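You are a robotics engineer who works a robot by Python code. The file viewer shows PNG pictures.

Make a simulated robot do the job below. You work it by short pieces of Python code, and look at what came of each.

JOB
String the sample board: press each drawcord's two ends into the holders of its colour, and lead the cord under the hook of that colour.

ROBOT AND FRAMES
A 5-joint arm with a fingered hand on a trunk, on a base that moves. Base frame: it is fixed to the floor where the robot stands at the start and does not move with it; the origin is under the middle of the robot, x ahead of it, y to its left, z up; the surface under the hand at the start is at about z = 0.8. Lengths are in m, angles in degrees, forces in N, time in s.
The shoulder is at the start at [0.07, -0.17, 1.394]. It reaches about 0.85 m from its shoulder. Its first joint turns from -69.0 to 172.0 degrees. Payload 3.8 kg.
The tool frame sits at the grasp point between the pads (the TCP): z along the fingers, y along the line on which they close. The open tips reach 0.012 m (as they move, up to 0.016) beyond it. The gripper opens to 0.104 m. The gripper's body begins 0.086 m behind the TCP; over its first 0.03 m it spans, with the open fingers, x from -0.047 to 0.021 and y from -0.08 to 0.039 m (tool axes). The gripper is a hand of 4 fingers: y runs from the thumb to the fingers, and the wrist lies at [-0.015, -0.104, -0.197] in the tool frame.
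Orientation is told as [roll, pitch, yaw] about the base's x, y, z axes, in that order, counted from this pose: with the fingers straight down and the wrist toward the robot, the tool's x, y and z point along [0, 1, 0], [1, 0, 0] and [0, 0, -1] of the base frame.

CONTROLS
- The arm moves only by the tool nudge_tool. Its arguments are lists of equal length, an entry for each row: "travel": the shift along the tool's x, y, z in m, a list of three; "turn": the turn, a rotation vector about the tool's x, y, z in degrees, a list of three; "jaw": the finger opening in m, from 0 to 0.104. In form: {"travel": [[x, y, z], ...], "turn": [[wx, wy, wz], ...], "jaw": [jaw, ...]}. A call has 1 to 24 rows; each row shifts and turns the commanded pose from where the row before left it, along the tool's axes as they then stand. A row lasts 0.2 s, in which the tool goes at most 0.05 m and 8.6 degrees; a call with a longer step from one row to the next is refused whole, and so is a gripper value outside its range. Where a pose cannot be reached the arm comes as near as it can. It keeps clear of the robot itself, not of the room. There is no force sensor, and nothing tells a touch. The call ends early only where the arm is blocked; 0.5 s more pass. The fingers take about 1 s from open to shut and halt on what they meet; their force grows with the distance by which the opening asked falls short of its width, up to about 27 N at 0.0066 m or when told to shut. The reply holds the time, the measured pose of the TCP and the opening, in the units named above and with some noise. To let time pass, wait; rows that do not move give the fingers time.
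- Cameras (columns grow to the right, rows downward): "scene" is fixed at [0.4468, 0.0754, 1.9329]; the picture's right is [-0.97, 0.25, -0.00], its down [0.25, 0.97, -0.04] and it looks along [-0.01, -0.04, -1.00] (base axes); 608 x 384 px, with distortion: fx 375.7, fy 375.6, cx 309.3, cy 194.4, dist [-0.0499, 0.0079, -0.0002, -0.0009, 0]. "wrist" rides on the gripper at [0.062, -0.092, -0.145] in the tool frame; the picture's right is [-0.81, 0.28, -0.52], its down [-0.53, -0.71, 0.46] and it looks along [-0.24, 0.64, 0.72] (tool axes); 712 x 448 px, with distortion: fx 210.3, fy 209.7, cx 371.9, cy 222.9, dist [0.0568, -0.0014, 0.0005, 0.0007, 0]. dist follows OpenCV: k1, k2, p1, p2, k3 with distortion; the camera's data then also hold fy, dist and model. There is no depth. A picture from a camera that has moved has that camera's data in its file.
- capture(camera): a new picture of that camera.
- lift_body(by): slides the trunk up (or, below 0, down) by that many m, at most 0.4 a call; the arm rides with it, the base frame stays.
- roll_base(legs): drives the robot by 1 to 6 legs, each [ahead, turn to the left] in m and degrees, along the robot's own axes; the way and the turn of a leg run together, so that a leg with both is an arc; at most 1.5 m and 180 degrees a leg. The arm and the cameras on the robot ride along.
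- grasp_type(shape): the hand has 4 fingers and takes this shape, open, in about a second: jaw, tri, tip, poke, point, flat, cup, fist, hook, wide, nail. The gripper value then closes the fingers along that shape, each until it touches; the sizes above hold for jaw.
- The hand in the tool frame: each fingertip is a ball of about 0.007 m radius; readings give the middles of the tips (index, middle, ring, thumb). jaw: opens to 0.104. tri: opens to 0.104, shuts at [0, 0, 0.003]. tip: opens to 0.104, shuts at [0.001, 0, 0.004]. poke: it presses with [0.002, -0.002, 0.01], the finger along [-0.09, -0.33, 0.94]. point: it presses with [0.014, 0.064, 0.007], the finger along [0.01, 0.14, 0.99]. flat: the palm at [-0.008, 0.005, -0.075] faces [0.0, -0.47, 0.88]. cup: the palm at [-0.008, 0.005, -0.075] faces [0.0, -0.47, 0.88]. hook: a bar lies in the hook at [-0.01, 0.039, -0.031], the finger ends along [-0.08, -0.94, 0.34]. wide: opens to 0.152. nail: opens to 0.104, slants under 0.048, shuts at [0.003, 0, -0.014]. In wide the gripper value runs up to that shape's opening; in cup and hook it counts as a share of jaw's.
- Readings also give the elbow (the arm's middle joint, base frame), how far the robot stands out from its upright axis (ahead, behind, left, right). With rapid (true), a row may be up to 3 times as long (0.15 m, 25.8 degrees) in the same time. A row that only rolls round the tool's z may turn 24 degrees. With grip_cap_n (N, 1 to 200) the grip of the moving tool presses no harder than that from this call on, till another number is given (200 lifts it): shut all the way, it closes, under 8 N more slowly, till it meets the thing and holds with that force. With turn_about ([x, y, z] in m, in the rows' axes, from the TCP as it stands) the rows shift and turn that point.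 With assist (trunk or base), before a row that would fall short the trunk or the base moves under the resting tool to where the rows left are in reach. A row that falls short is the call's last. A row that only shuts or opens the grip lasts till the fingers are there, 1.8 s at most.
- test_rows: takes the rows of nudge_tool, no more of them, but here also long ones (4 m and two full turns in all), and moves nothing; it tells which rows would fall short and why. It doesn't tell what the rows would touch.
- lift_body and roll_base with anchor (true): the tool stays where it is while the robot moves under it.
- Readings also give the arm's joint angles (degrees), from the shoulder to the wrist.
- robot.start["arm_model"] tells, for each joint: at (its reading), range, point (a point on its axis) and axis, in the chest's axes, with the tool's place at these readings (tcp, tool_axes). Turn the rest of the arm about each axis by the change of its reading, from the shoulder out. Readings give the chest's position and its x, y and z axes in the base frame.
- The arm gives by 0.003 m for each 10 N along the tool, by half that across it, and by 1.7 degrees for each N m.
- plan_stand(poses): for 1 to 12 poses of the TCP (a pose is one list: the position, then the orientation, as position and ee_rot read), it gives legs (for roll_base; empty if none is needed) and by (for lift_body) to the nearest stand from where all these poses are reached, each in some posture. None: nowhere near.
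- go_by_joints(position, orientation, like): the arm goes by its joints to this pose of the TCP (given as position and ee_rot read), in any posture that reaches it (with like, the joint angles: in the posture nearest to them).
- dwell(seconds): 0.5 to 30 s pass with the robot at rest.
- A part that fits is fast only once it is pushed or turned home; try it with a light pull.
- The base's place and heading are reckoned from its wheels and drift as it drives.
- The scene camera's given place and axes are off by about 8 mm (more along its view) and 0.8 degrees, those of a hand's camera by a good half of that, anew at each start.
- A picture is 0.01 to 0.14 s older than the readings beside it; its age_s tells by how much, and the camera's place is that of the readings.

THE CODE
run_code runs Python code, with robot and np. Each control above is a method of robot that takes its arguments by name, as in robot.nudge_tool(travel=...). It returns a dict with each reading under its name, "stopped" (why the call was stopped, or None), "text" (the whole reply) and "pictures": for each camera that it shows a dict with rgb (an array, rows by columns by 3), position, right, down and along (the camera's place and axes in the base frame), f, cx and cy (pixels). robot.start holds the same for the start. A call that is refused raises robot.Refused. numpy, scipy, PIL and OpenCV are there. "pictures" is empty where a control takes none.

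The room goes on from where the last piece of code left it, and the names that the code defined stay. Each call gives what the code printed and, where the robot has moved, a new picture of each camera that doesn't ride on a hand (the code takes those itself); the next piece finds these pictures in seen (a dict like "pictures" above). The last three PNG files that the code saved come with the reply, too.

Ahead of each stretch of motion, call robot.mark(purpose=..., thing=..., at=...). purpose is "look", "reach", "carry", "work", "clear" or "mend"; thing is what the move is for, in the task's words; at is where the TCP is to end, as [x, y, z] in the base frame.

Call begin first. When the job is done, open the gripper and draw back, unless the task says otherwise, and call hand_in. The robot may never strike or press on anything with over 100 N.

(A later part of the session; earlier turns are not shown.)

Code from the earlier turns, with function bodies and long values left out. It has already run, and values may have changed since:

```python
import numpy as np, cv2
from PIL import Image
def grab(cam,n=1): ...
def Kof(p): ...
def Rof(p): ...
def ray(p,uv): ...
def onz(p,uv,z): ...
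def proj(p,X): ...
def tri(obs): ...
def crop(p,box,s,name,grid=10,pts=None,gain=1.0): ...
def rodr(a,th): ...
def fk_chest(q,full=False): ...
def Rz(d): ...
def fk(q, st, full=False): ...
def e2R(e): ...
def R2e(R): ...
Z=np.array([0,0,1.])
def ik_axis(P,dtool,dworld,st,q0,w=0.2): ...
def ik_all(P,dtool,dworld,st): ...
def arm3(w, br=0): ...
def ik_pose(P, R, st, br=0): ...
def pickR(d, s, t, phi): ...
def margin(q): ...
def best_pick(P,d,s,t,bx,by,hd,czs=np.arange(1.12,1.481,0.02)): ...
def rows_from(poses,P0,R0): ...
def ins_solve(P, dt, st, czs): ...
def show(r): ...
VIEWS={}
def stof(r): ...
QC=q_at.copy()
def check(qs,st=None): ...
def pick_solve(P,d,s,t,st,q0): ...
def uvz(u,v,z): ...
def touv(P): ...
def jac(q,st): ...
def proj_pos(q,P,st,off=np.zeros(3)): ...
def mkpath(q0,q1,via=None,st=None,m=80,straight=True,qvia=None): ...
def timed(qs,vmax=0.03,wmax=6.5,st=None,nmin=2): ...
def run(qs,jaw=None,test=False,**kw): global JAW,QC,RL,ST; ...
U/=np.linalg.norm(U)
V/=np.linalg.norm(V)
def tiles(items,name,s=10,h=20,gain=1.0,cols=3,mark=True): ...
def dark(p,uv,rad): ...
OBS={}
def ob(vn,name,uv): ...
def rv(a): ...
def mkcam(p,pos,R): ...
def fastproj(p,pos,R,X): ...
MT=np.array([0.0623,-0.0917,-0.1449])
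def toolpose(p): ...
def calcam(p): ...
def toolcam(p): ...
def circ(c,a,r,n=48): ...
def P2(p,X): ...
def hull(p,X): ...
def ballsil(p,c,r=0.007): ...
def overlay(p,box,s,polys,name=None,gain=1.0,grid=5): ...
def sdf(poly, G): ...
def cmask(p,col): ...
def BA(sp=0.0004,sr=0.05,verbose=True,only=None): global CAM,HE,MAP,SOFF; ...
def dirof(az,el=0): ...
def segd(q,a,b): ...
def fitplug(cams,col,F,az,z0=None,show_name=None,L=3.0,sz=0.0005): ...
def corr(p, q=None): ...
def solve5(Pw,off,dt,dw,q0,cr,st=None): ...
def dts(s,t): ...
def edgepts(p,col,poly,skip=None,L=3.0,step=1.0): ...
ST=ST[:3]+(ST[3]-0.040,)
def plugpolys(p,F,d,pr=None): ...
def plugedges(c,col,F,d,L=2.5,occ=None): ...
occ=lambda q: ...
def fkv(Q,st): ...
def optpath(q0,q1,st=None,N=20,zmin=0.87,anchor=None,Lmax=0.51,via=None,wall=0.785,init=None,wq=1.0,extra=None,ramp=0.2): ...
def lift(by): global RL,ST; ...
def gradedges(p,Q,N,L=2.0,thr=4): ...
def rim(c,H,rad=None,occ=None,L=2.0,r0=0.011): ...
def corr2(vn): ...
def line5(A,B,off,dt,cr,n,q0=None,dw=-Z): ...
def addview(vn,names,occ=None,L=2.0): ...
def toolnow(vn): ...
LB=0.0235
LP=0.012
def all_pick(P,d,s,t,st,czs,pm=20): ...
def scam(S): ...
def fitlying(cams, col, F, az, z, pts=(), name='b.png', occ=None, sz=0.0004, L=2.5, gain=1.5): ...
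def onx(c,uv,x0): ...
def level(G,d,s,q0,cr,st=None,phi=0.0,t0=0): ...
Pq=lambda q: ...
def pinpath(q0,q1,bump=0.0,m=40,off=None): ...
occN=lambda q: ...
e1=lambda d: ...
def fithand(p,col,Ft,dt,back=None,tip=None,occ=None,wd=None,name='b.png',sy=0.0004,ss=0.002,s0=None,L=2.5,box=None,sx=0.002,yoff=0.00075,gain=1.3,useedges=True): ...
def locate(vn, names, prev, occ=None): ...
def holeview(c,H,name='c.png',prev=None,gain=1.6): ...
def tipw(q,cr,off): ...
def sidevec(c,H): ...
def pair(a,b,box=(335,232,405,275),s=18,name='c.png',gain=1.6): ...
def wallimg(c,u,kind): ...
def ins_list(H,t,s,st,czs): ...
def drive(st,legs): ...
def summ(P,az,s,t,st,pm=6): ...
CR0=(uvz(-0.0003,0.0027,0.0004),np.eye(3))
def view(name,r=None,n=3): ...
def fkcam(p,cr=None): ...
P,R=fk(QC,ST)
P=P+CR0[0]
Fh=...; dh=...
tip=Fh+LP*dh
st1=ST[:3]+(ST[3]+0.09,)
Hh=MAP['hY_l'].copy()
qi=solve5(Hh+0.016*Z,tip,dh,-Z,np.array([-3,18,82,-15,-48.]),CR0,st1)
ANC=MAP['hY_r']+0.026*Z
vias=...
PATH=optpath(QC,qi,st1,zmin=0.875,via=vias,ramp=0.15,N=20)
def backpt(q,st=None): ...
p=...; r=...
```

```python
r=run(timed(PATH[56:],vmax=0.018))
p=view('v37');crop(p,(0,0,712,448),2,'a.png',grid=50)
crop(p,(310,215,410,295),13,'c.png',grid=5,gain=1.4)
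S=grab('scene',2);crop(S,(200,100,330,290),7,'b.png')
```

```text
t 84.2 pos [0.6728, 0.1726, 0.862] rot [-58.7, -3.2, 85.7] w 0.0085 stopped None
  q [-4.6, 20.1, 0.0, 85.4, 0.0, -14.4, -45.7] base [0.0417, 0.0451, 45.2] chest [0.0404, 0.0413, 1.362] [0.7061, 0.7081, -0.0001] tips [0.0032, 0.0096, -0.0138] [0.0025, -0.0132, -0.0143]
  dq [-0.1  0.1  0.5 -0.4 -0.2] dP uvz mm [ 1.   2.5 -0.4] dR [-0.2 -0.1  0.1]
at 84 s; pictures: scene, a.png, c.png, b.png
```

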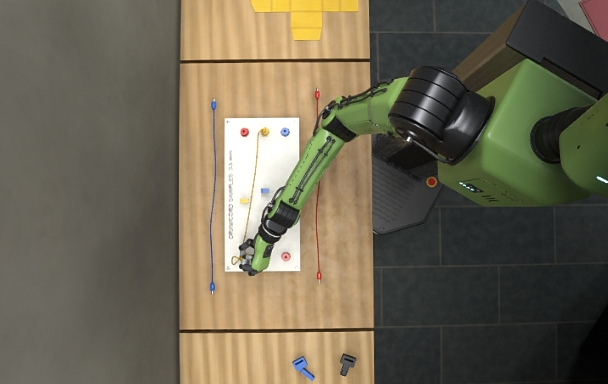

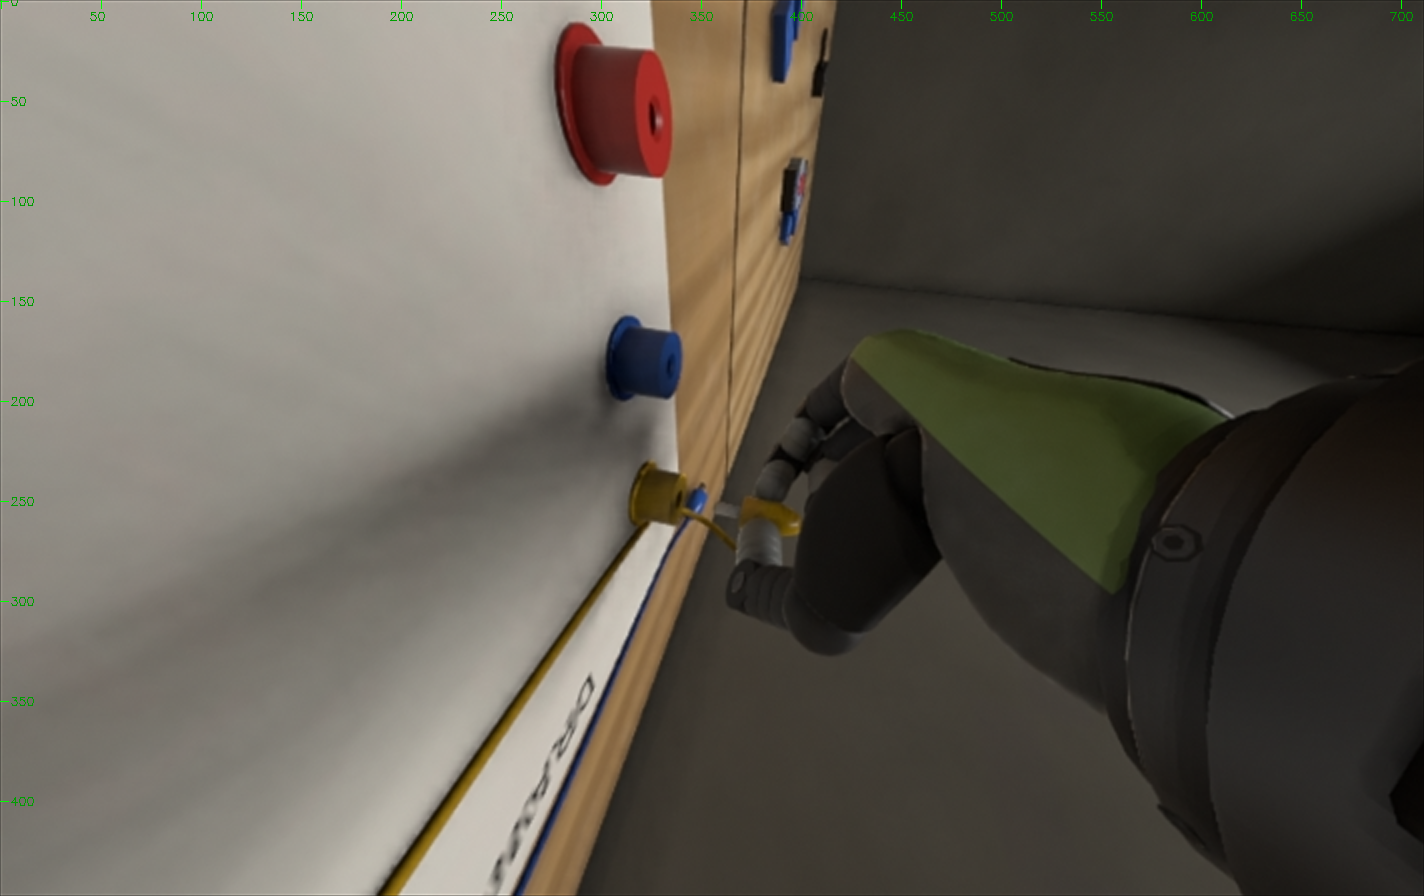

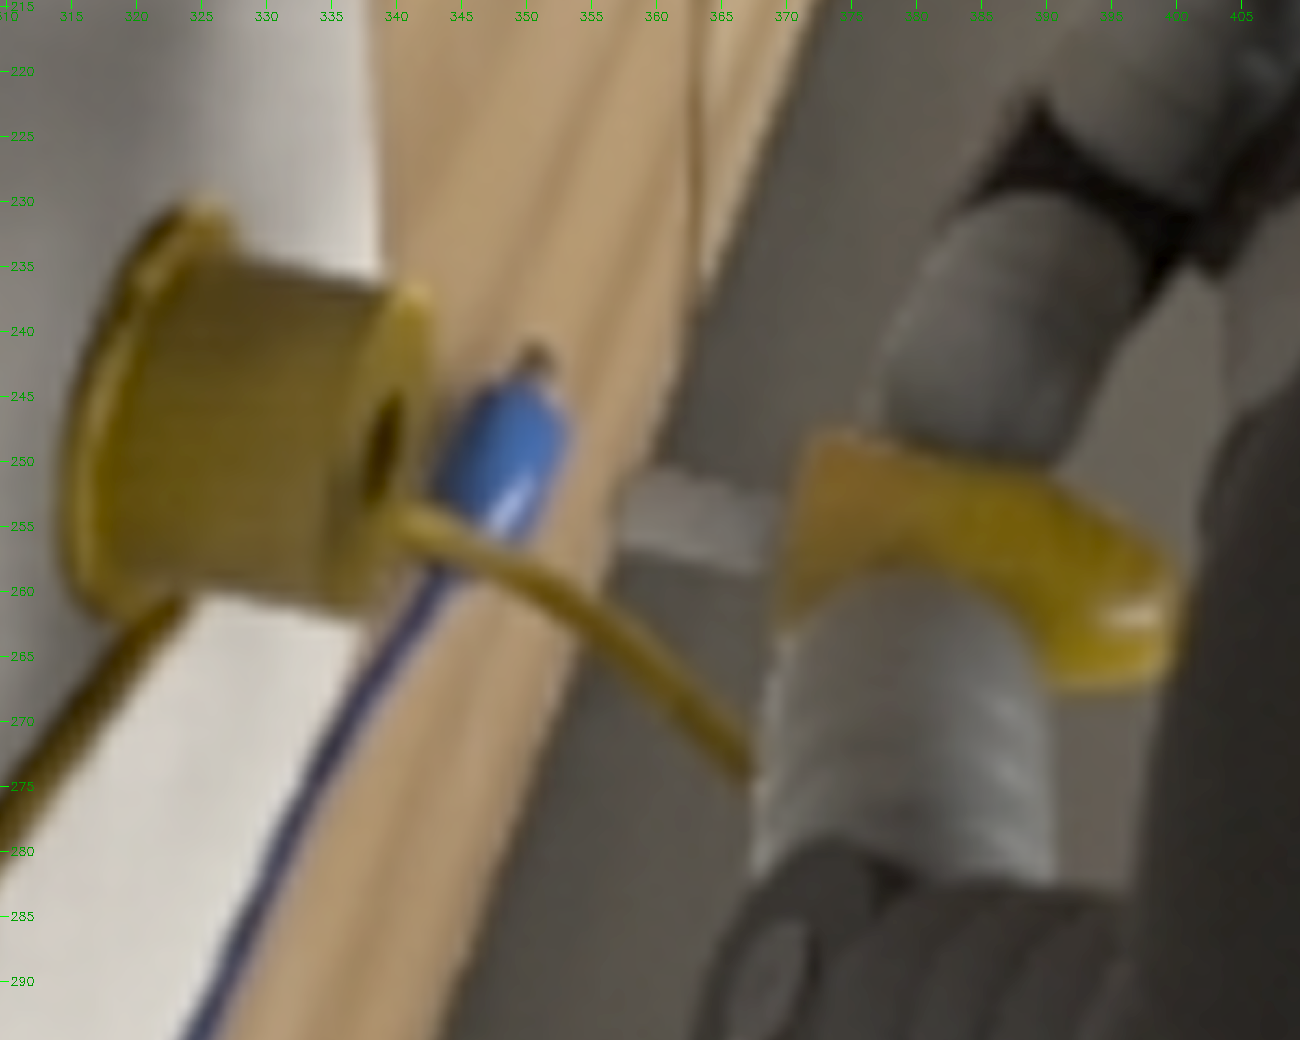

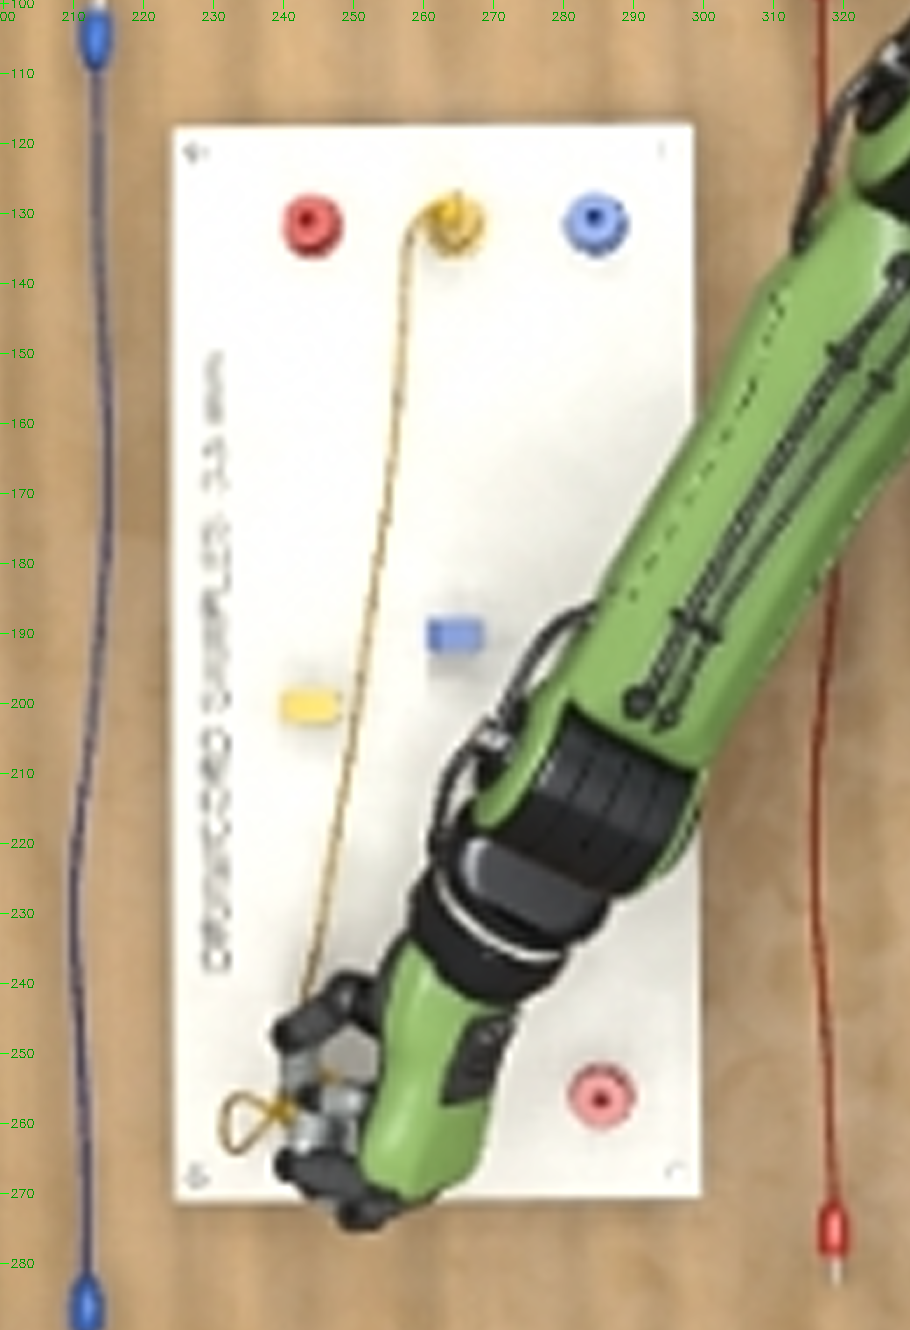

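```python
addview('v37',['hR_l','hB_l','hY_l'])
BA(sp=0.0007,sr=0.08,only='h')
c=CAM['v37'];Hh=MAP['hY_l']
P,R=toolnow('v37');print('tip world',touv(P+R@tip),'hole',touv(Hh),'pin dir',touv(R@dh))
holeview(c,Hh)
Image.fromarray(cv2.resize(VIEWS['v37']['rgb'],None,fx=2,fy=2,interpolation=cv2.INTER_CUBIC)).save('a.png')
```

```text
v37 hR_l [327.3  59.3] [-1.94  0.6 ] 0.31 72
v37 hB_l [335.1 182.7] [-1.73 -0.01] 0.34 72
v37 hY_l [338.7 251.5] [-1.51  2.26] 0.91 72
cost 82.94298894718636 132
he [-0.4031 -0.0228  0.2291] [-2.4938 -0.8584 -0.7453] sd [0.0796 0.097  0.0962] [0.4324 0.4216 0.5232]
sc [-0.5942  0.5756  0.561 ] [-4.6731 -2.8459 23.1803]
so {0: array([ 0.0009, -0.0021, -0.0035]), 1: array([0., 0., 0.])} z [0.8309 0.8148]
v0 [ 0.05 -0.    0.04] [ 0.39 -0.33 -0.55]
v1 [-0.1   0.05  0.  ] [0.51 0.92 0.25]
v11 [-0.01 -0.03  0.  ] [ 0.09  0.32 -0.23]
v2 [ 0.05 -0.03  0.02] [ 0.03  0.07 -0.19]
v24 [ 0.03 -0.04  0.  ] [-1.15 -0.88 -0.41]
v3 [-0.02 -0.01 -0.  ] [-0.2   0.21  0.1 ]
v37 [ 0.05  0.04 -0.02] [ 0.47 -0.25  0.53]
v4 [-0.01  0.01 -0.  ] [ 0.02  0.09 -0.48]
v5 [-0.01  0.02 -0.  ] [ 0.48  0.28 -0.01]
v8 [-0.02  0.05 -0.02] [ 0.19 -0.73  0.97]
v9 [-0.01 -0.01 -0.01] [-0.19 -0.13  0.44]
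hB_l [0.534  0.3321 0.8307] [('v37', [0.0, 0.7])]
hB_r [ 0.4713 -0.0475  0.8309] []
hR_l [0.4722 0.3318 0.8309] []
hR_r [ 0.5952 -0.0472  0.8308] []
hY_l [0.5958 0.3316 0.831 ] [('v9', [-0.3, 0.4]), ('v37', [0.2, -0.8])]
hY_r [ 0.5334 -0.0472  0.8309] []
tip world [0.5952 0.3328 0.8458] hole [0.5958 0.3316 0.831 ] pin dir [ 0.0025 -0.0022 -1.    ]
at 84 s; pictures: c.png, a.png
```

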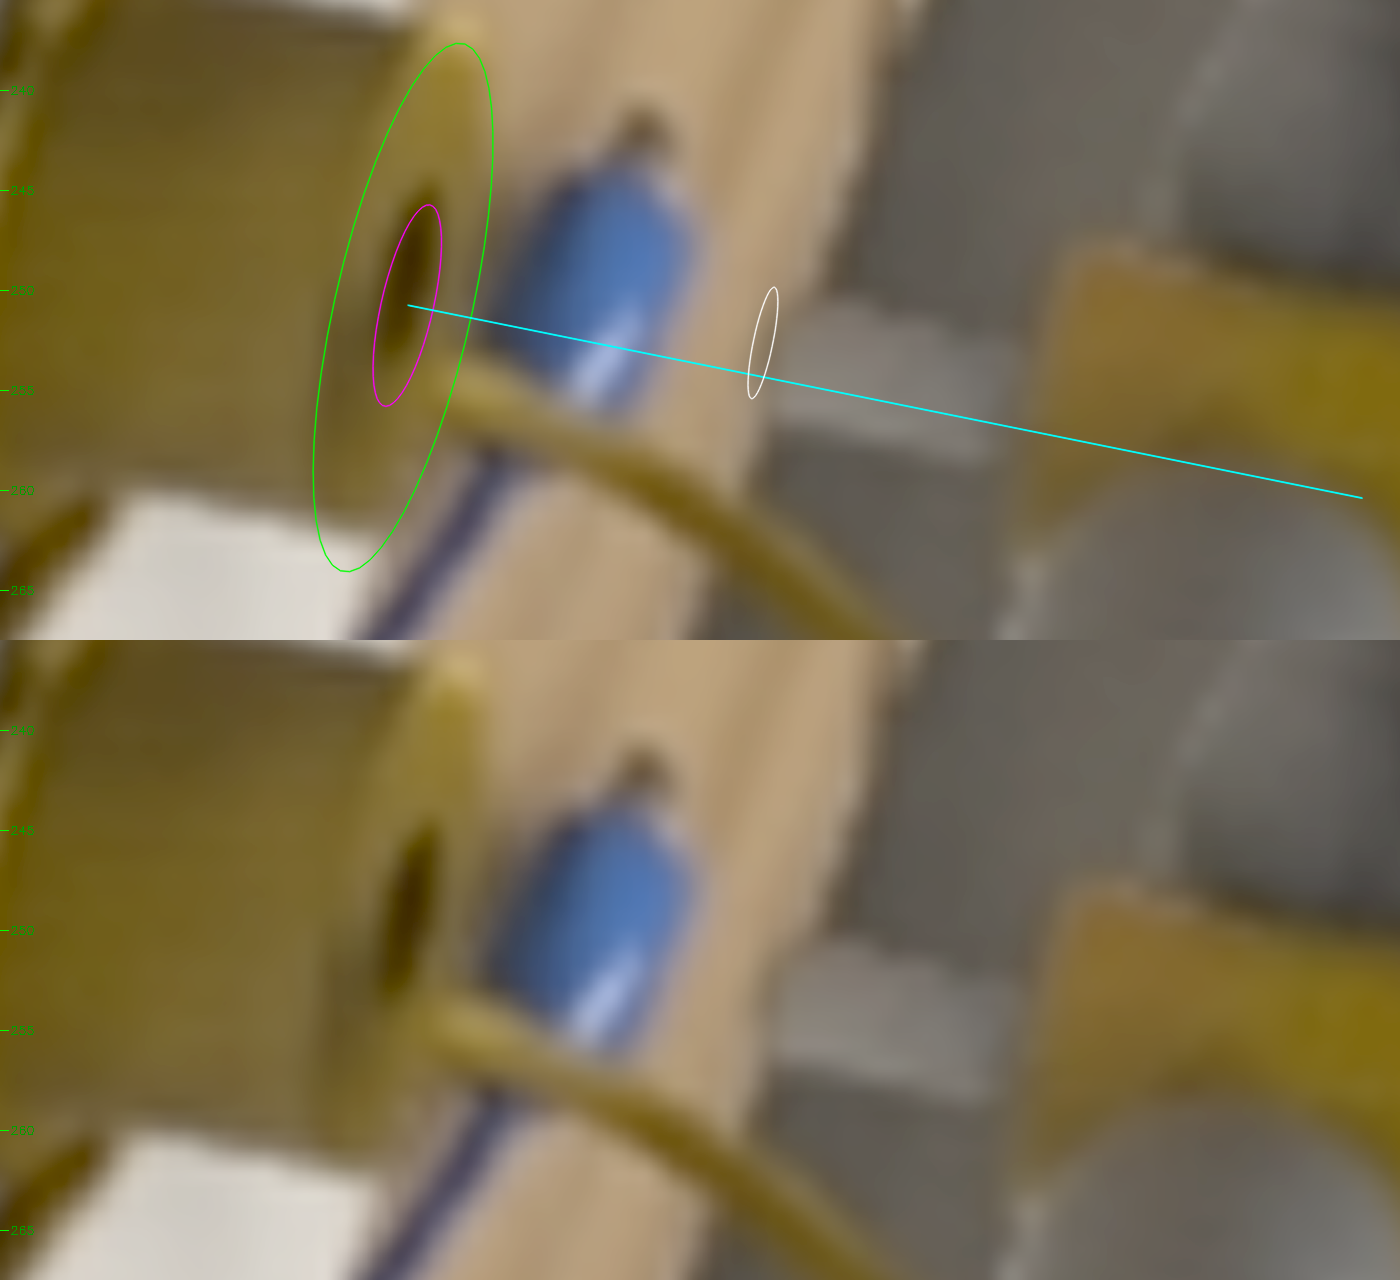

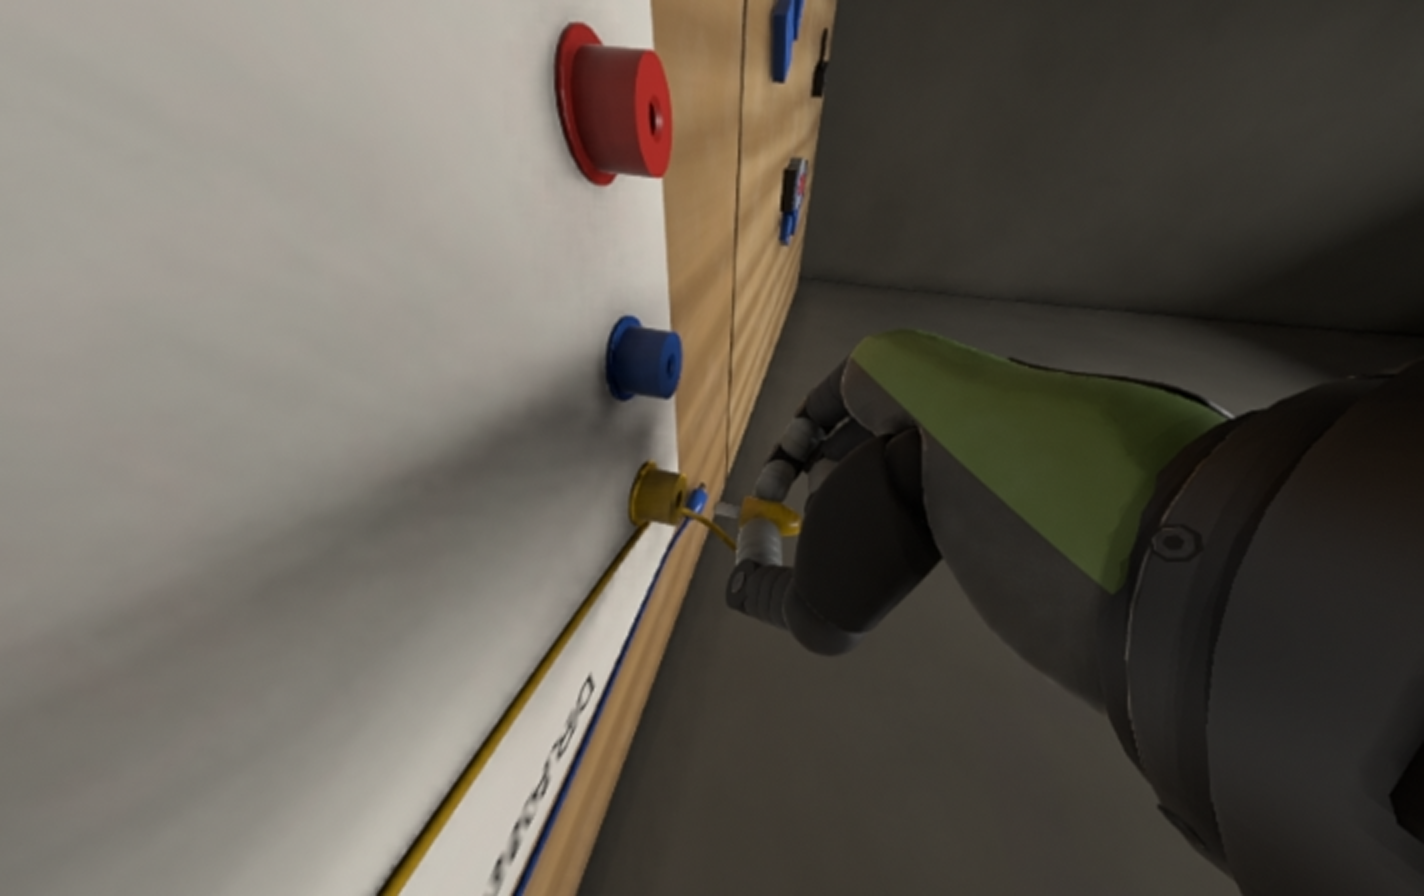

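```python
ob('v37','hY_l',(339.0,249.3))
BA(sp=0.0007,sr=0.08,only='h',verbose=False)
for n in ['hR_l','hB_l','hY_l']: print(n,touv(MAP[n]),P2(CAM['v37'],MAP[n])-OBS['v37',n])
c=CAM['v37'];Hh=MAP['hY_l']
tc=toolcam(c);d_=ray(tc,(357.3,253.3));print('old tip',tip*1000,'F',Fh*1000,dh)
tp=tc['position']+d_*(tip[1]-tc['position'][1])/d_[1];print('new tip',tp*1000)
ft=np.array(VIEWS['v37']['r']['fingertips']);print(ft, VIEWS['v37']['r']['gripper_width'])
P,R=toolnow('v37');print('tip world',touv(P+R@tp),'hole',touv(Hh),'pin dir',touv(R@dh))
print(corr2('v37')[0], touv(c['position']), sidevec(c,Hh))
F_,d_=fithand(VIEWS['v37'],'y',Fh,dh,tip=np.array((357.3,253.3)),occ=occN)
```

```text
hR_l [0.4719 0.3328 0.8306] [-0.0382 -0.0168]
hB_l [0.5341 0.3331 0.8305] [0.1052 0.0487]
hY_l [0.596  0.3328 0.8306] [ 0.0022 -0.0217]
old tip [19.3964 -2.7708 -1.4342] F [ 9.169  -2.0692 -7.6718] [ 0.8523 -0.0585  0.5198]
new tip [18.6877 -2.7708 -1.2182]
[[ 0.0032  0.0096 -0.0138]
 [-0.0086 -0.0026 -0.0582]
 [-0.0257 -0.0043 -0.066 ]
 [ 0.0025 -0.0132 -0.0143]] 0.0085
tip world [0.5957 0.3322 0.8466] hole [0.596  0.3328 0.8306] pin dir [ 0.0022 -0.0022 -1.    ]
[-0.0002  0.0023 -0.0004] [0.4674 0.216  0.8764] (array([0.8856, 0.4644, 0.    ]), array([-0.4644,  0.8856,  0.    ]))
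Traceback (most recent call last):
  File "code82", line 10, in <module>
    F_,d_=fithand(VIEWS['v37'],'y',Fh,dh,tip=np.array((357.3,253.3)),occ=occN)
          ~~~~~~~^^^^^^^^^^^^^^^^^^^^^^^^^^^^^^^^^^^^^^^^^^^^^^^^^^^^^^^^^^^^^
  File "code60", line 12, in fithand
    E=plugedges(c,col,*un(x),L=L,occ=occ)
  File "code27", line 11, in plugedges
    return edgepts(c,col,b,lambda q:segd(q,a,e)<w or sdf(pn,q[None])[0]>-1.5 or (occ is not None and occ(q)),L)
  File "code23", line 8, in edgepts
    a=np.arange(-L,L+.01,0.25);out=[];w={'B':[-1,0,1.],'R':[1,-1,0.],'Y':[0,1,-1.]}[col]
                                        ~~~~~~~~~~~~~~~~~~~~~~~~~~~~~~~~~~~~~~~~~~~^^^^^
KeyError: 'y'
at 84 s; pictures: none, as the robot has not moved
```

```python
F_,d_=fithand(VIEWS['v37'],'Y',Fh,dh,tip=np.array((357.3,253.3)),occ=occN)
# camera body clearance at depth
for dz in (0.016,0.028):
    print(touv(c['position']-dz*Z))
```

```text
F [ 8.3779 -1.7989 -7.0117] d [ 0.8334 -0.0285  0.5519] t 33.5 yaw -1.6 tip [18.3791 -2.1407 -0.3892] sd tip [0.8034 0.5154 0.1954] s 8.5 off [-1.6 -0.5  2.3] rms 0.3 40
[0.4674 0.216  0.8604]
[0.4674 0.216  0.8484]
at 84 s; pictures: b.png
```

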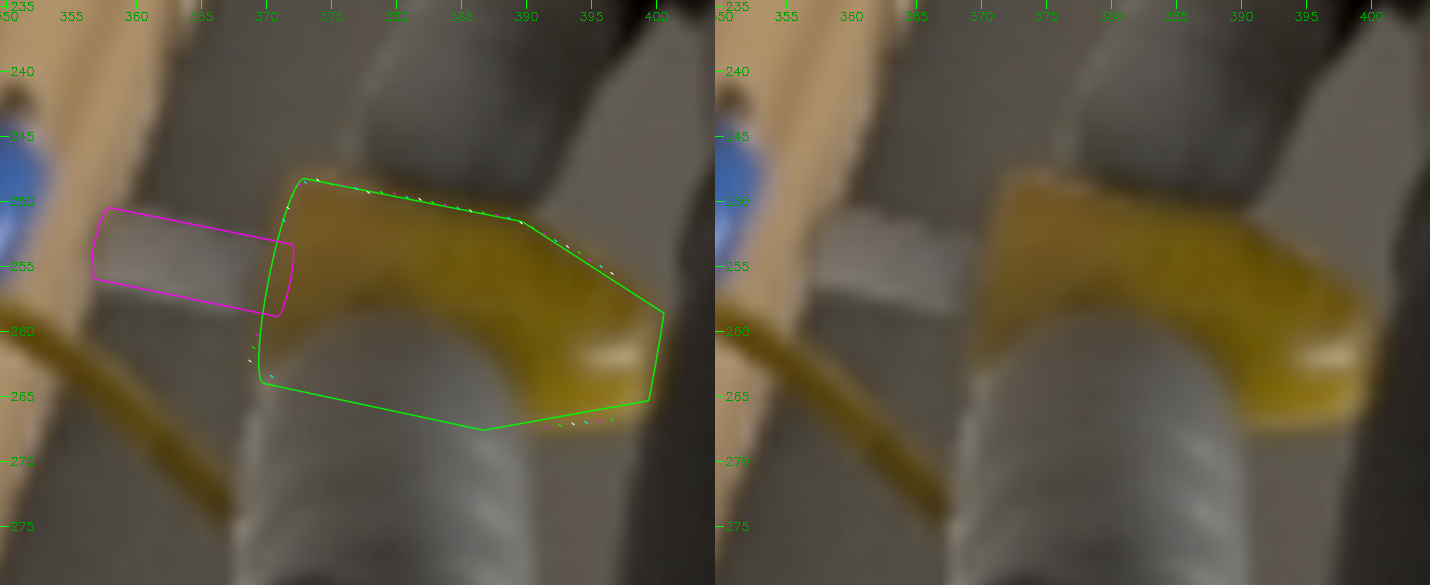

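```python
tip=(tp+F_+LP*d_)/2;dh=np.array([np.cos(np.radians(34)),-0.04,np.sin(np.radians(34))]);dh/=np.linalg.norm(dh);Fh=tip-LP*dh
cr=corr2('v37');A=tipw(QC,cr,tip);print(touv(A))
B=Hh-0.0006*Z
q1=solve5(Hh+0.008*Z,tip,dh,-Z,QC,cr);qs=[(QC+q1)/2,q1]+line5(Hh+0.008*Z,B,tip,dh,cr,3,q0=q1)
print([touv(tipw(q,cr,tip)).round(4).tolist() for q in qs],qs[-1],touv(tipw(qs[-1],cr,MT)))
robot.mark(purpose='carry',thing='yellow drawcord, left end, into its holder',at=fk(qs[-1],ST)[0].tolist())
run(qs)
view('v38');c=locate('v38',['hR_l','hB_l'],'v37')
P,R=toolnow('v38');print('tip-hole',1000*touv(P+R@tip-Hh),'pin dir',touv(R@dh))
holeview(c,Hh)
```

```text
[0.5961 0.3326 0.8465]
[[0.5961, 0.3327, 0.8425], [0.596, 0.3328, 0.8386], [0.596, 0.3328, 0.8357], [0.596, 0.3328, 0.8329], [0.596, 0.3328, 0.83]] [ -2.8529  18.9178  81.9741 -15.4378 -44.9081] [0.4668 0.2219 0.8707]
t 85.4 pos [0.6722, 0.1723, 0.8464] rot [-55.7, -2.4, 83.6] w 0.0085 stopped None
  q [-3.0, 19.0, 0.0, 82.8, 0.0, -16.2, -44.7] base [0.0417, 0.0451, 45.2] chest [0.0404, 0.0412, 1.362] [0.7061, 0.7081, 0.0] tips [0.0032, 0.0096, -0.0138] [0.0025, -0.0132, -0.0143]
  dq [-0.1  0.1  0.8 -0.8  0.2] dP uvz mm [-0.2  1.8  1. ] dR [-0.   0.2 -0.1]
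hR_l [2.79 2.24] 0.34 72
hB_l [1.68 1.07] 0.34 71
shift [-0.6938 -0.2136 -1.0276]
tip-hole [-1.0781  0.1143 -0.4128] pin dir [-0.0059  0.0001 -1.    ]
at 85 s; pictures: scene, c.png
```

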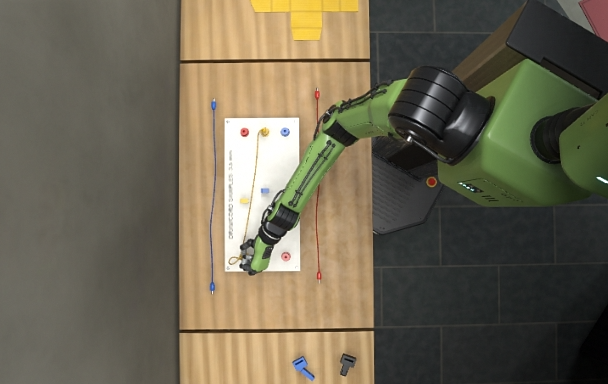

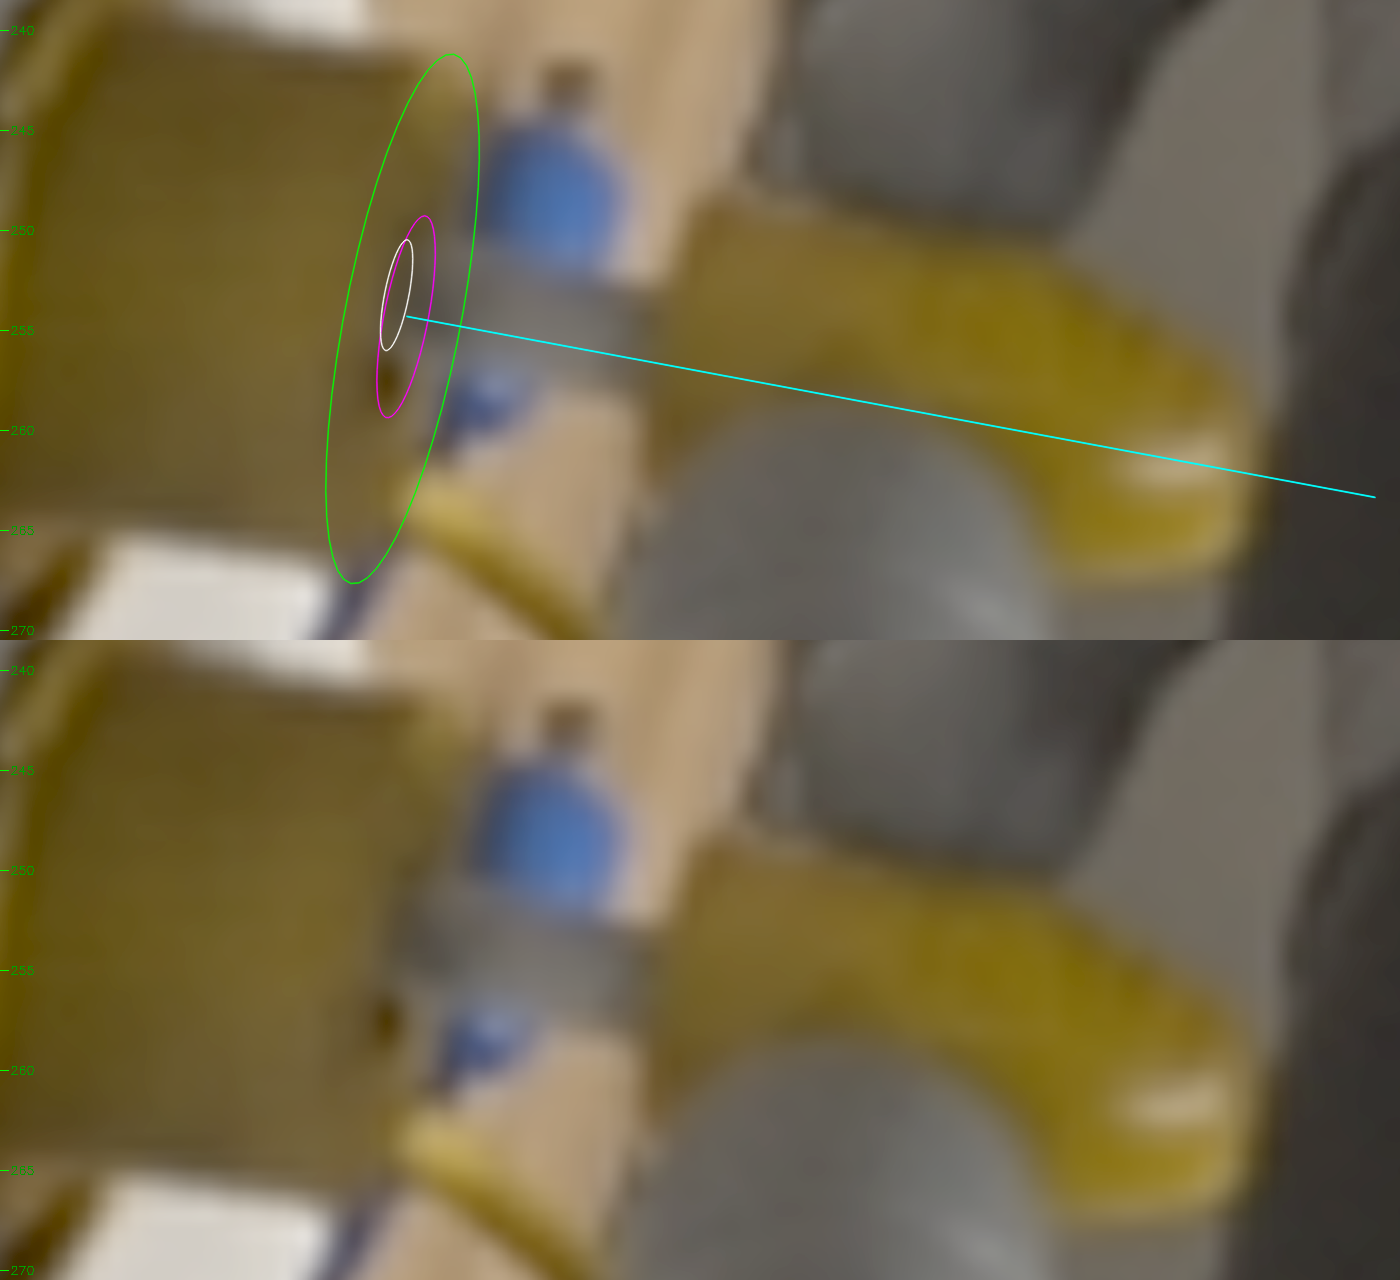

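```python
A=tipw(QC,cr,tip);B=A+0.0010*U-0.0002*V
robot.mark(purpose='work',thing='press yellow left end into its holder',at=(fk(QC,ST)[0]-0.012*Z).tolist())
qs=line5(A,B-0.0003*Z,tip,dh,cr,1);qs+=line5(B-0.0003*Z,B-0.0035*Z,tip,dh,cr,2,q0=qs[-1])
run(qs);view('v39');c=locate('v39',['hR_l','hB_l'],'v38')
P,R=toolnow('v39');print('tip-hole',1000*touv(P+R@tip-Hh))
pair('v38','v39')
```

```text
t 86.4 pos [0.6738, 0.1728, 0.8431] rot [-55.8, -2.5, 83.6] w 0.0085 stopped None
  q [-2.7, 18.9, 0.0, 81.7, 0.0, -15.4, -44.8] base [0.0417, 0.0451, 45.2] chest [0.041, 0.0413, 1.3638] [0.7061, 0.7081, 0.0002] tips [0.0032, 0.0096, -0.0138] [0.0025, -0.0132, -0.0143]
  dq [-0.1  0.1  0.7 -0.7  0.2] dP uvz mm [0.2 2.9 1.2] dR [ 0.1  0.1 -0.1]
hR_l [1.58 0.47] 0.36 72
hB_l [1.04 0.01] 0.25 67
shift [-0.1519 -0.3537 -0.5356]
tip-hole [ 0.5219  0.3861 -2.8551]
at 87 s; pictures: scene, c.png
```

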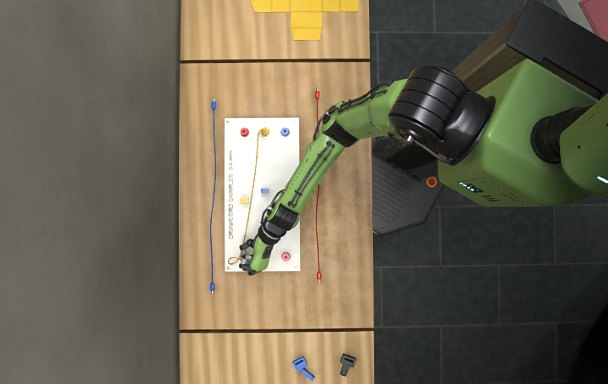

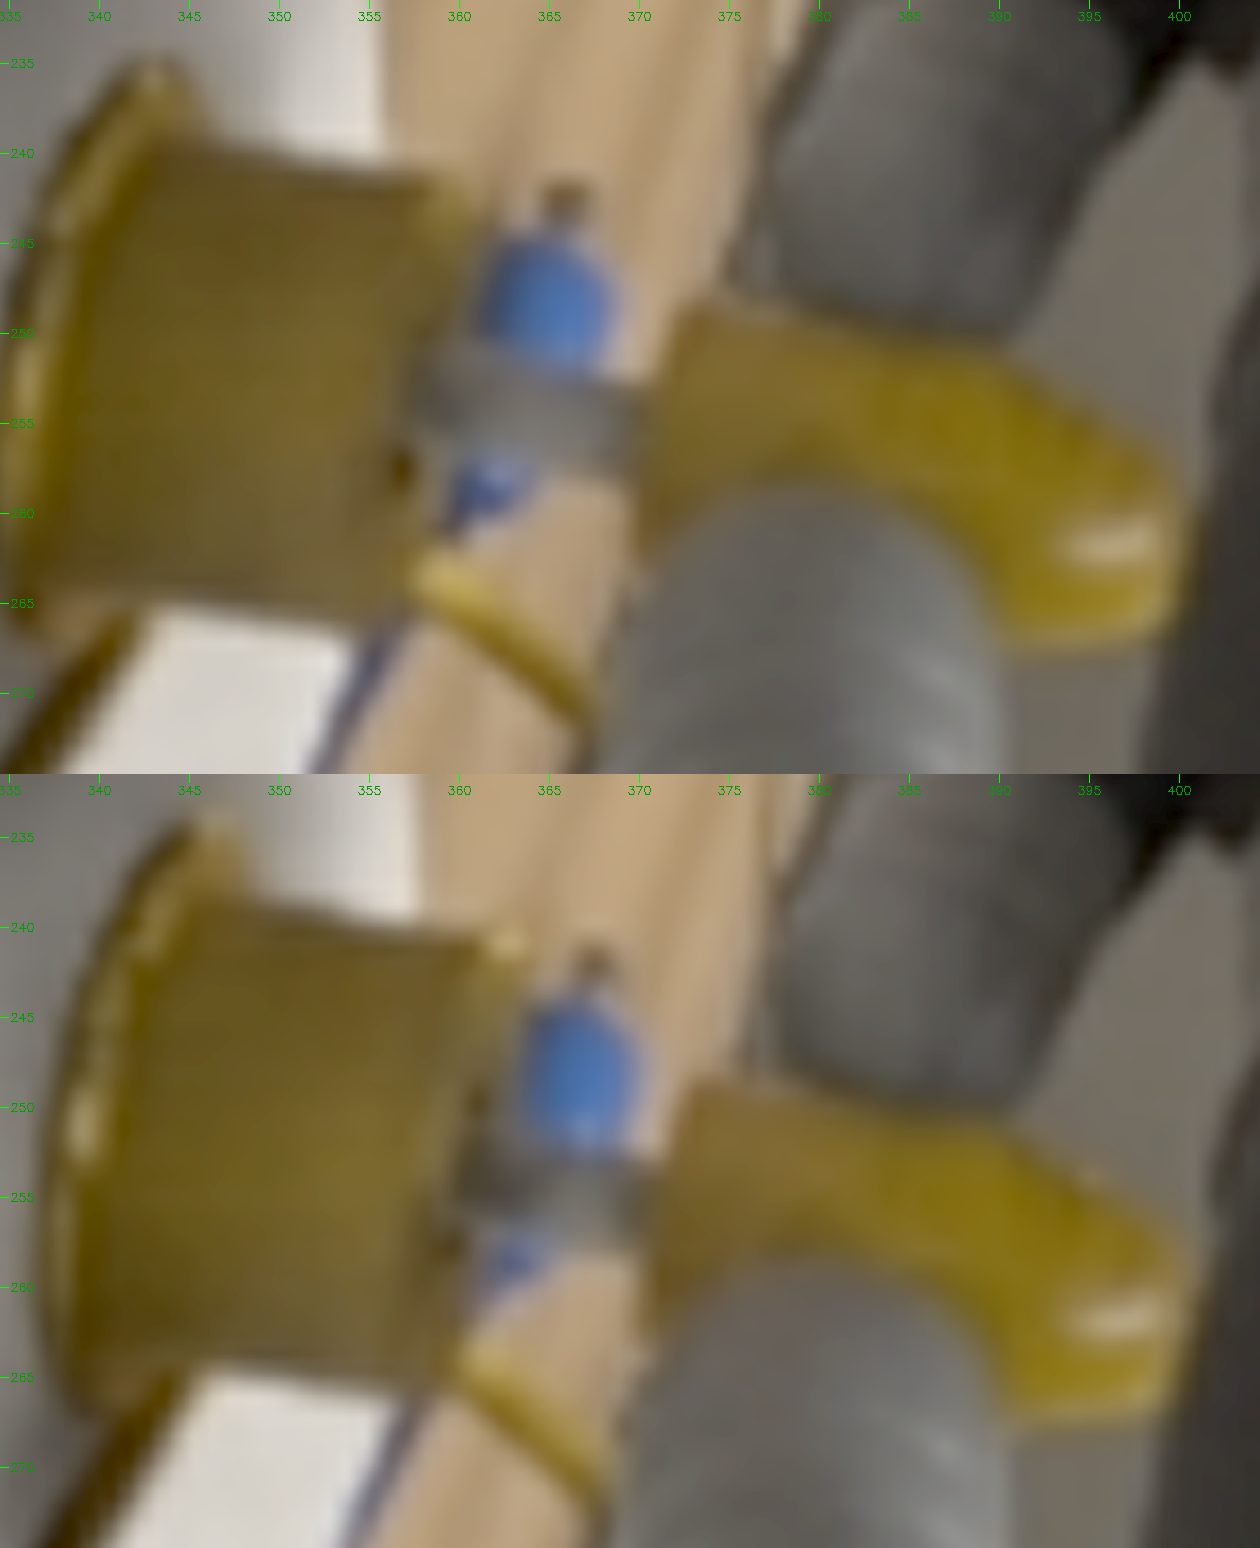

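```python
A=tipw(QC,cr,tip)
run(line5(A,A-0.003*Z,tip,dh,cr,2));view('v40');c=locate('v40',['hR_l','hB_l'],'v39')
P,R=toolnow('v40');print('tip-hole',1000*touv(P+R@tip-Hh))
pair('v39','v40')
```

```text
t 87.1 pos [0.6735, 0.1731, 0.8405] rot [-55.8, -2.5, 83.6] w 0.0085 stopped None
  q [-2.6, 18.8, 0.0, 81.2, 0.0, -15.0, -45.0] base [0.0417, 0.0451, 45.2] chest [0.0409, 0.0413, 1.3637] [0.7061, 0.7081, 0.0003] tips [0.0032, 0.0096, -0.0138] [0.0014, -0.0132, -0.0154]
  dq [-0.2  0.2  1.  -0.9  0.2] dP uvz mm [-0.1  3.1  1.6] dR [ 0.1  0.1 -0.1]
hR_l [-2.39  1.66] 0.29 72
hB_l [-1.75  0.3 ] 0.28 68
shift [-0.5447 -0.2217  1.0966]
tip-hole [ 0.0013  0.4649 -5.5756]
at 87 s; pictures: scene, c.png
```

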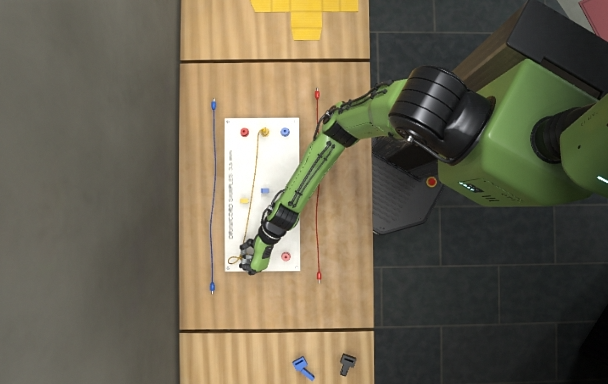

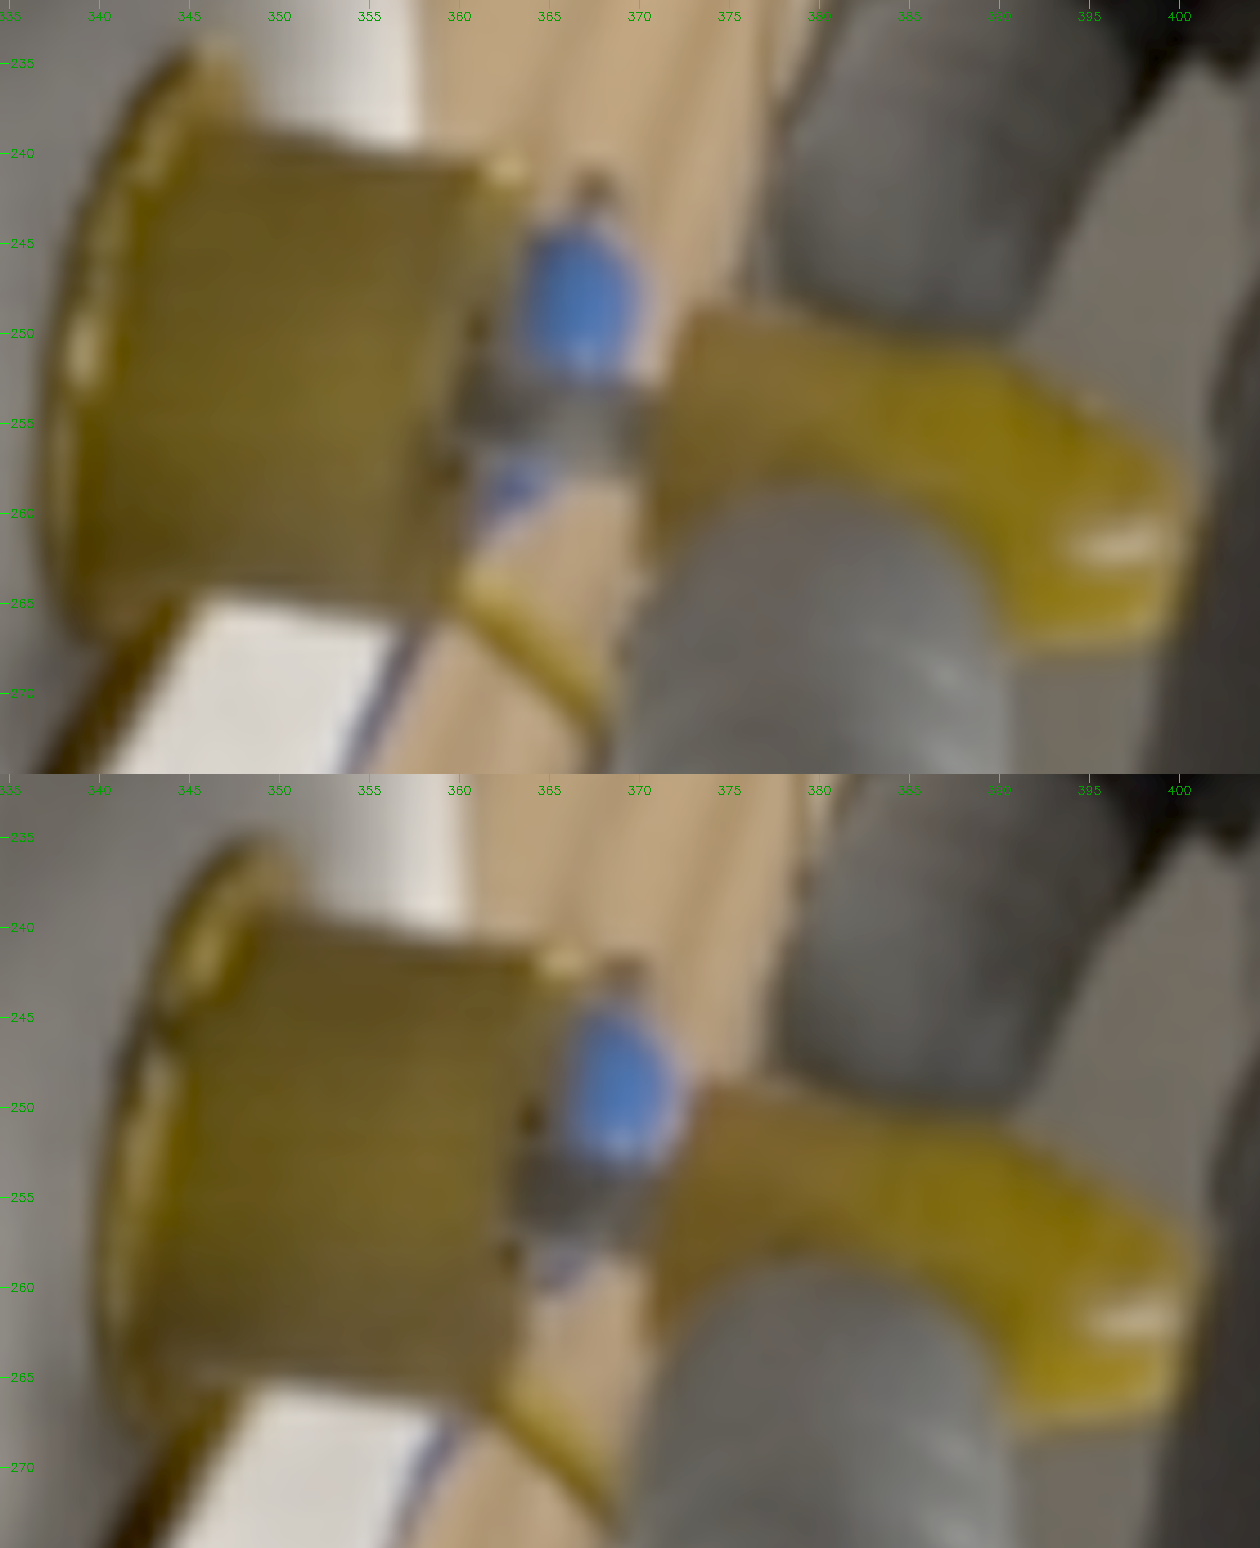

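```python
A=tipw(QC,cr,tip)
run([QC]+line5(A,A-0.0092*Z,tip,dh,cr,5),grip_cap_n=14);view('v41');c=locate('v41',['hR_l','hB_l'],'v40')
P,R=toolnow('v41');print('tip-hole',1000*touv(P+R@tip-Hh))
pair('v40','v41')
```

```text
t 88.8 pos [0.6738, 0.1726, 0.8345] rot [-55.8, -2.6, 83.7] w 0.0066 stopped None
  q [-2.3, 18.4, 0.0, 79.4, 0.0, -13.3, -45.4] base [0.0417, 0.0451, 45.2] chest [0.0416, 0.0419, 1.3623] [0.7061, 0.7082, 0.0008] tips [0.0025, 0.0087, -0.0129] [0.0014, -0.0132, -0.0154]
  dq [-0.4  0.3  1.6 -1.2  0.4] dP uvz mm [0.3 2.7 4.8] dR [ 0.2  0.1 -0.1]
hR_l [-0.87 -0.98] 0.26 72
hB_l [-0.89  0.13] 0.35 70
shift [0.3499 0.6876 0.239 ]
tip-hole [ -0.6685  -0.0175 -11.6423]
at 89 s; pictures: scene, c.png
```

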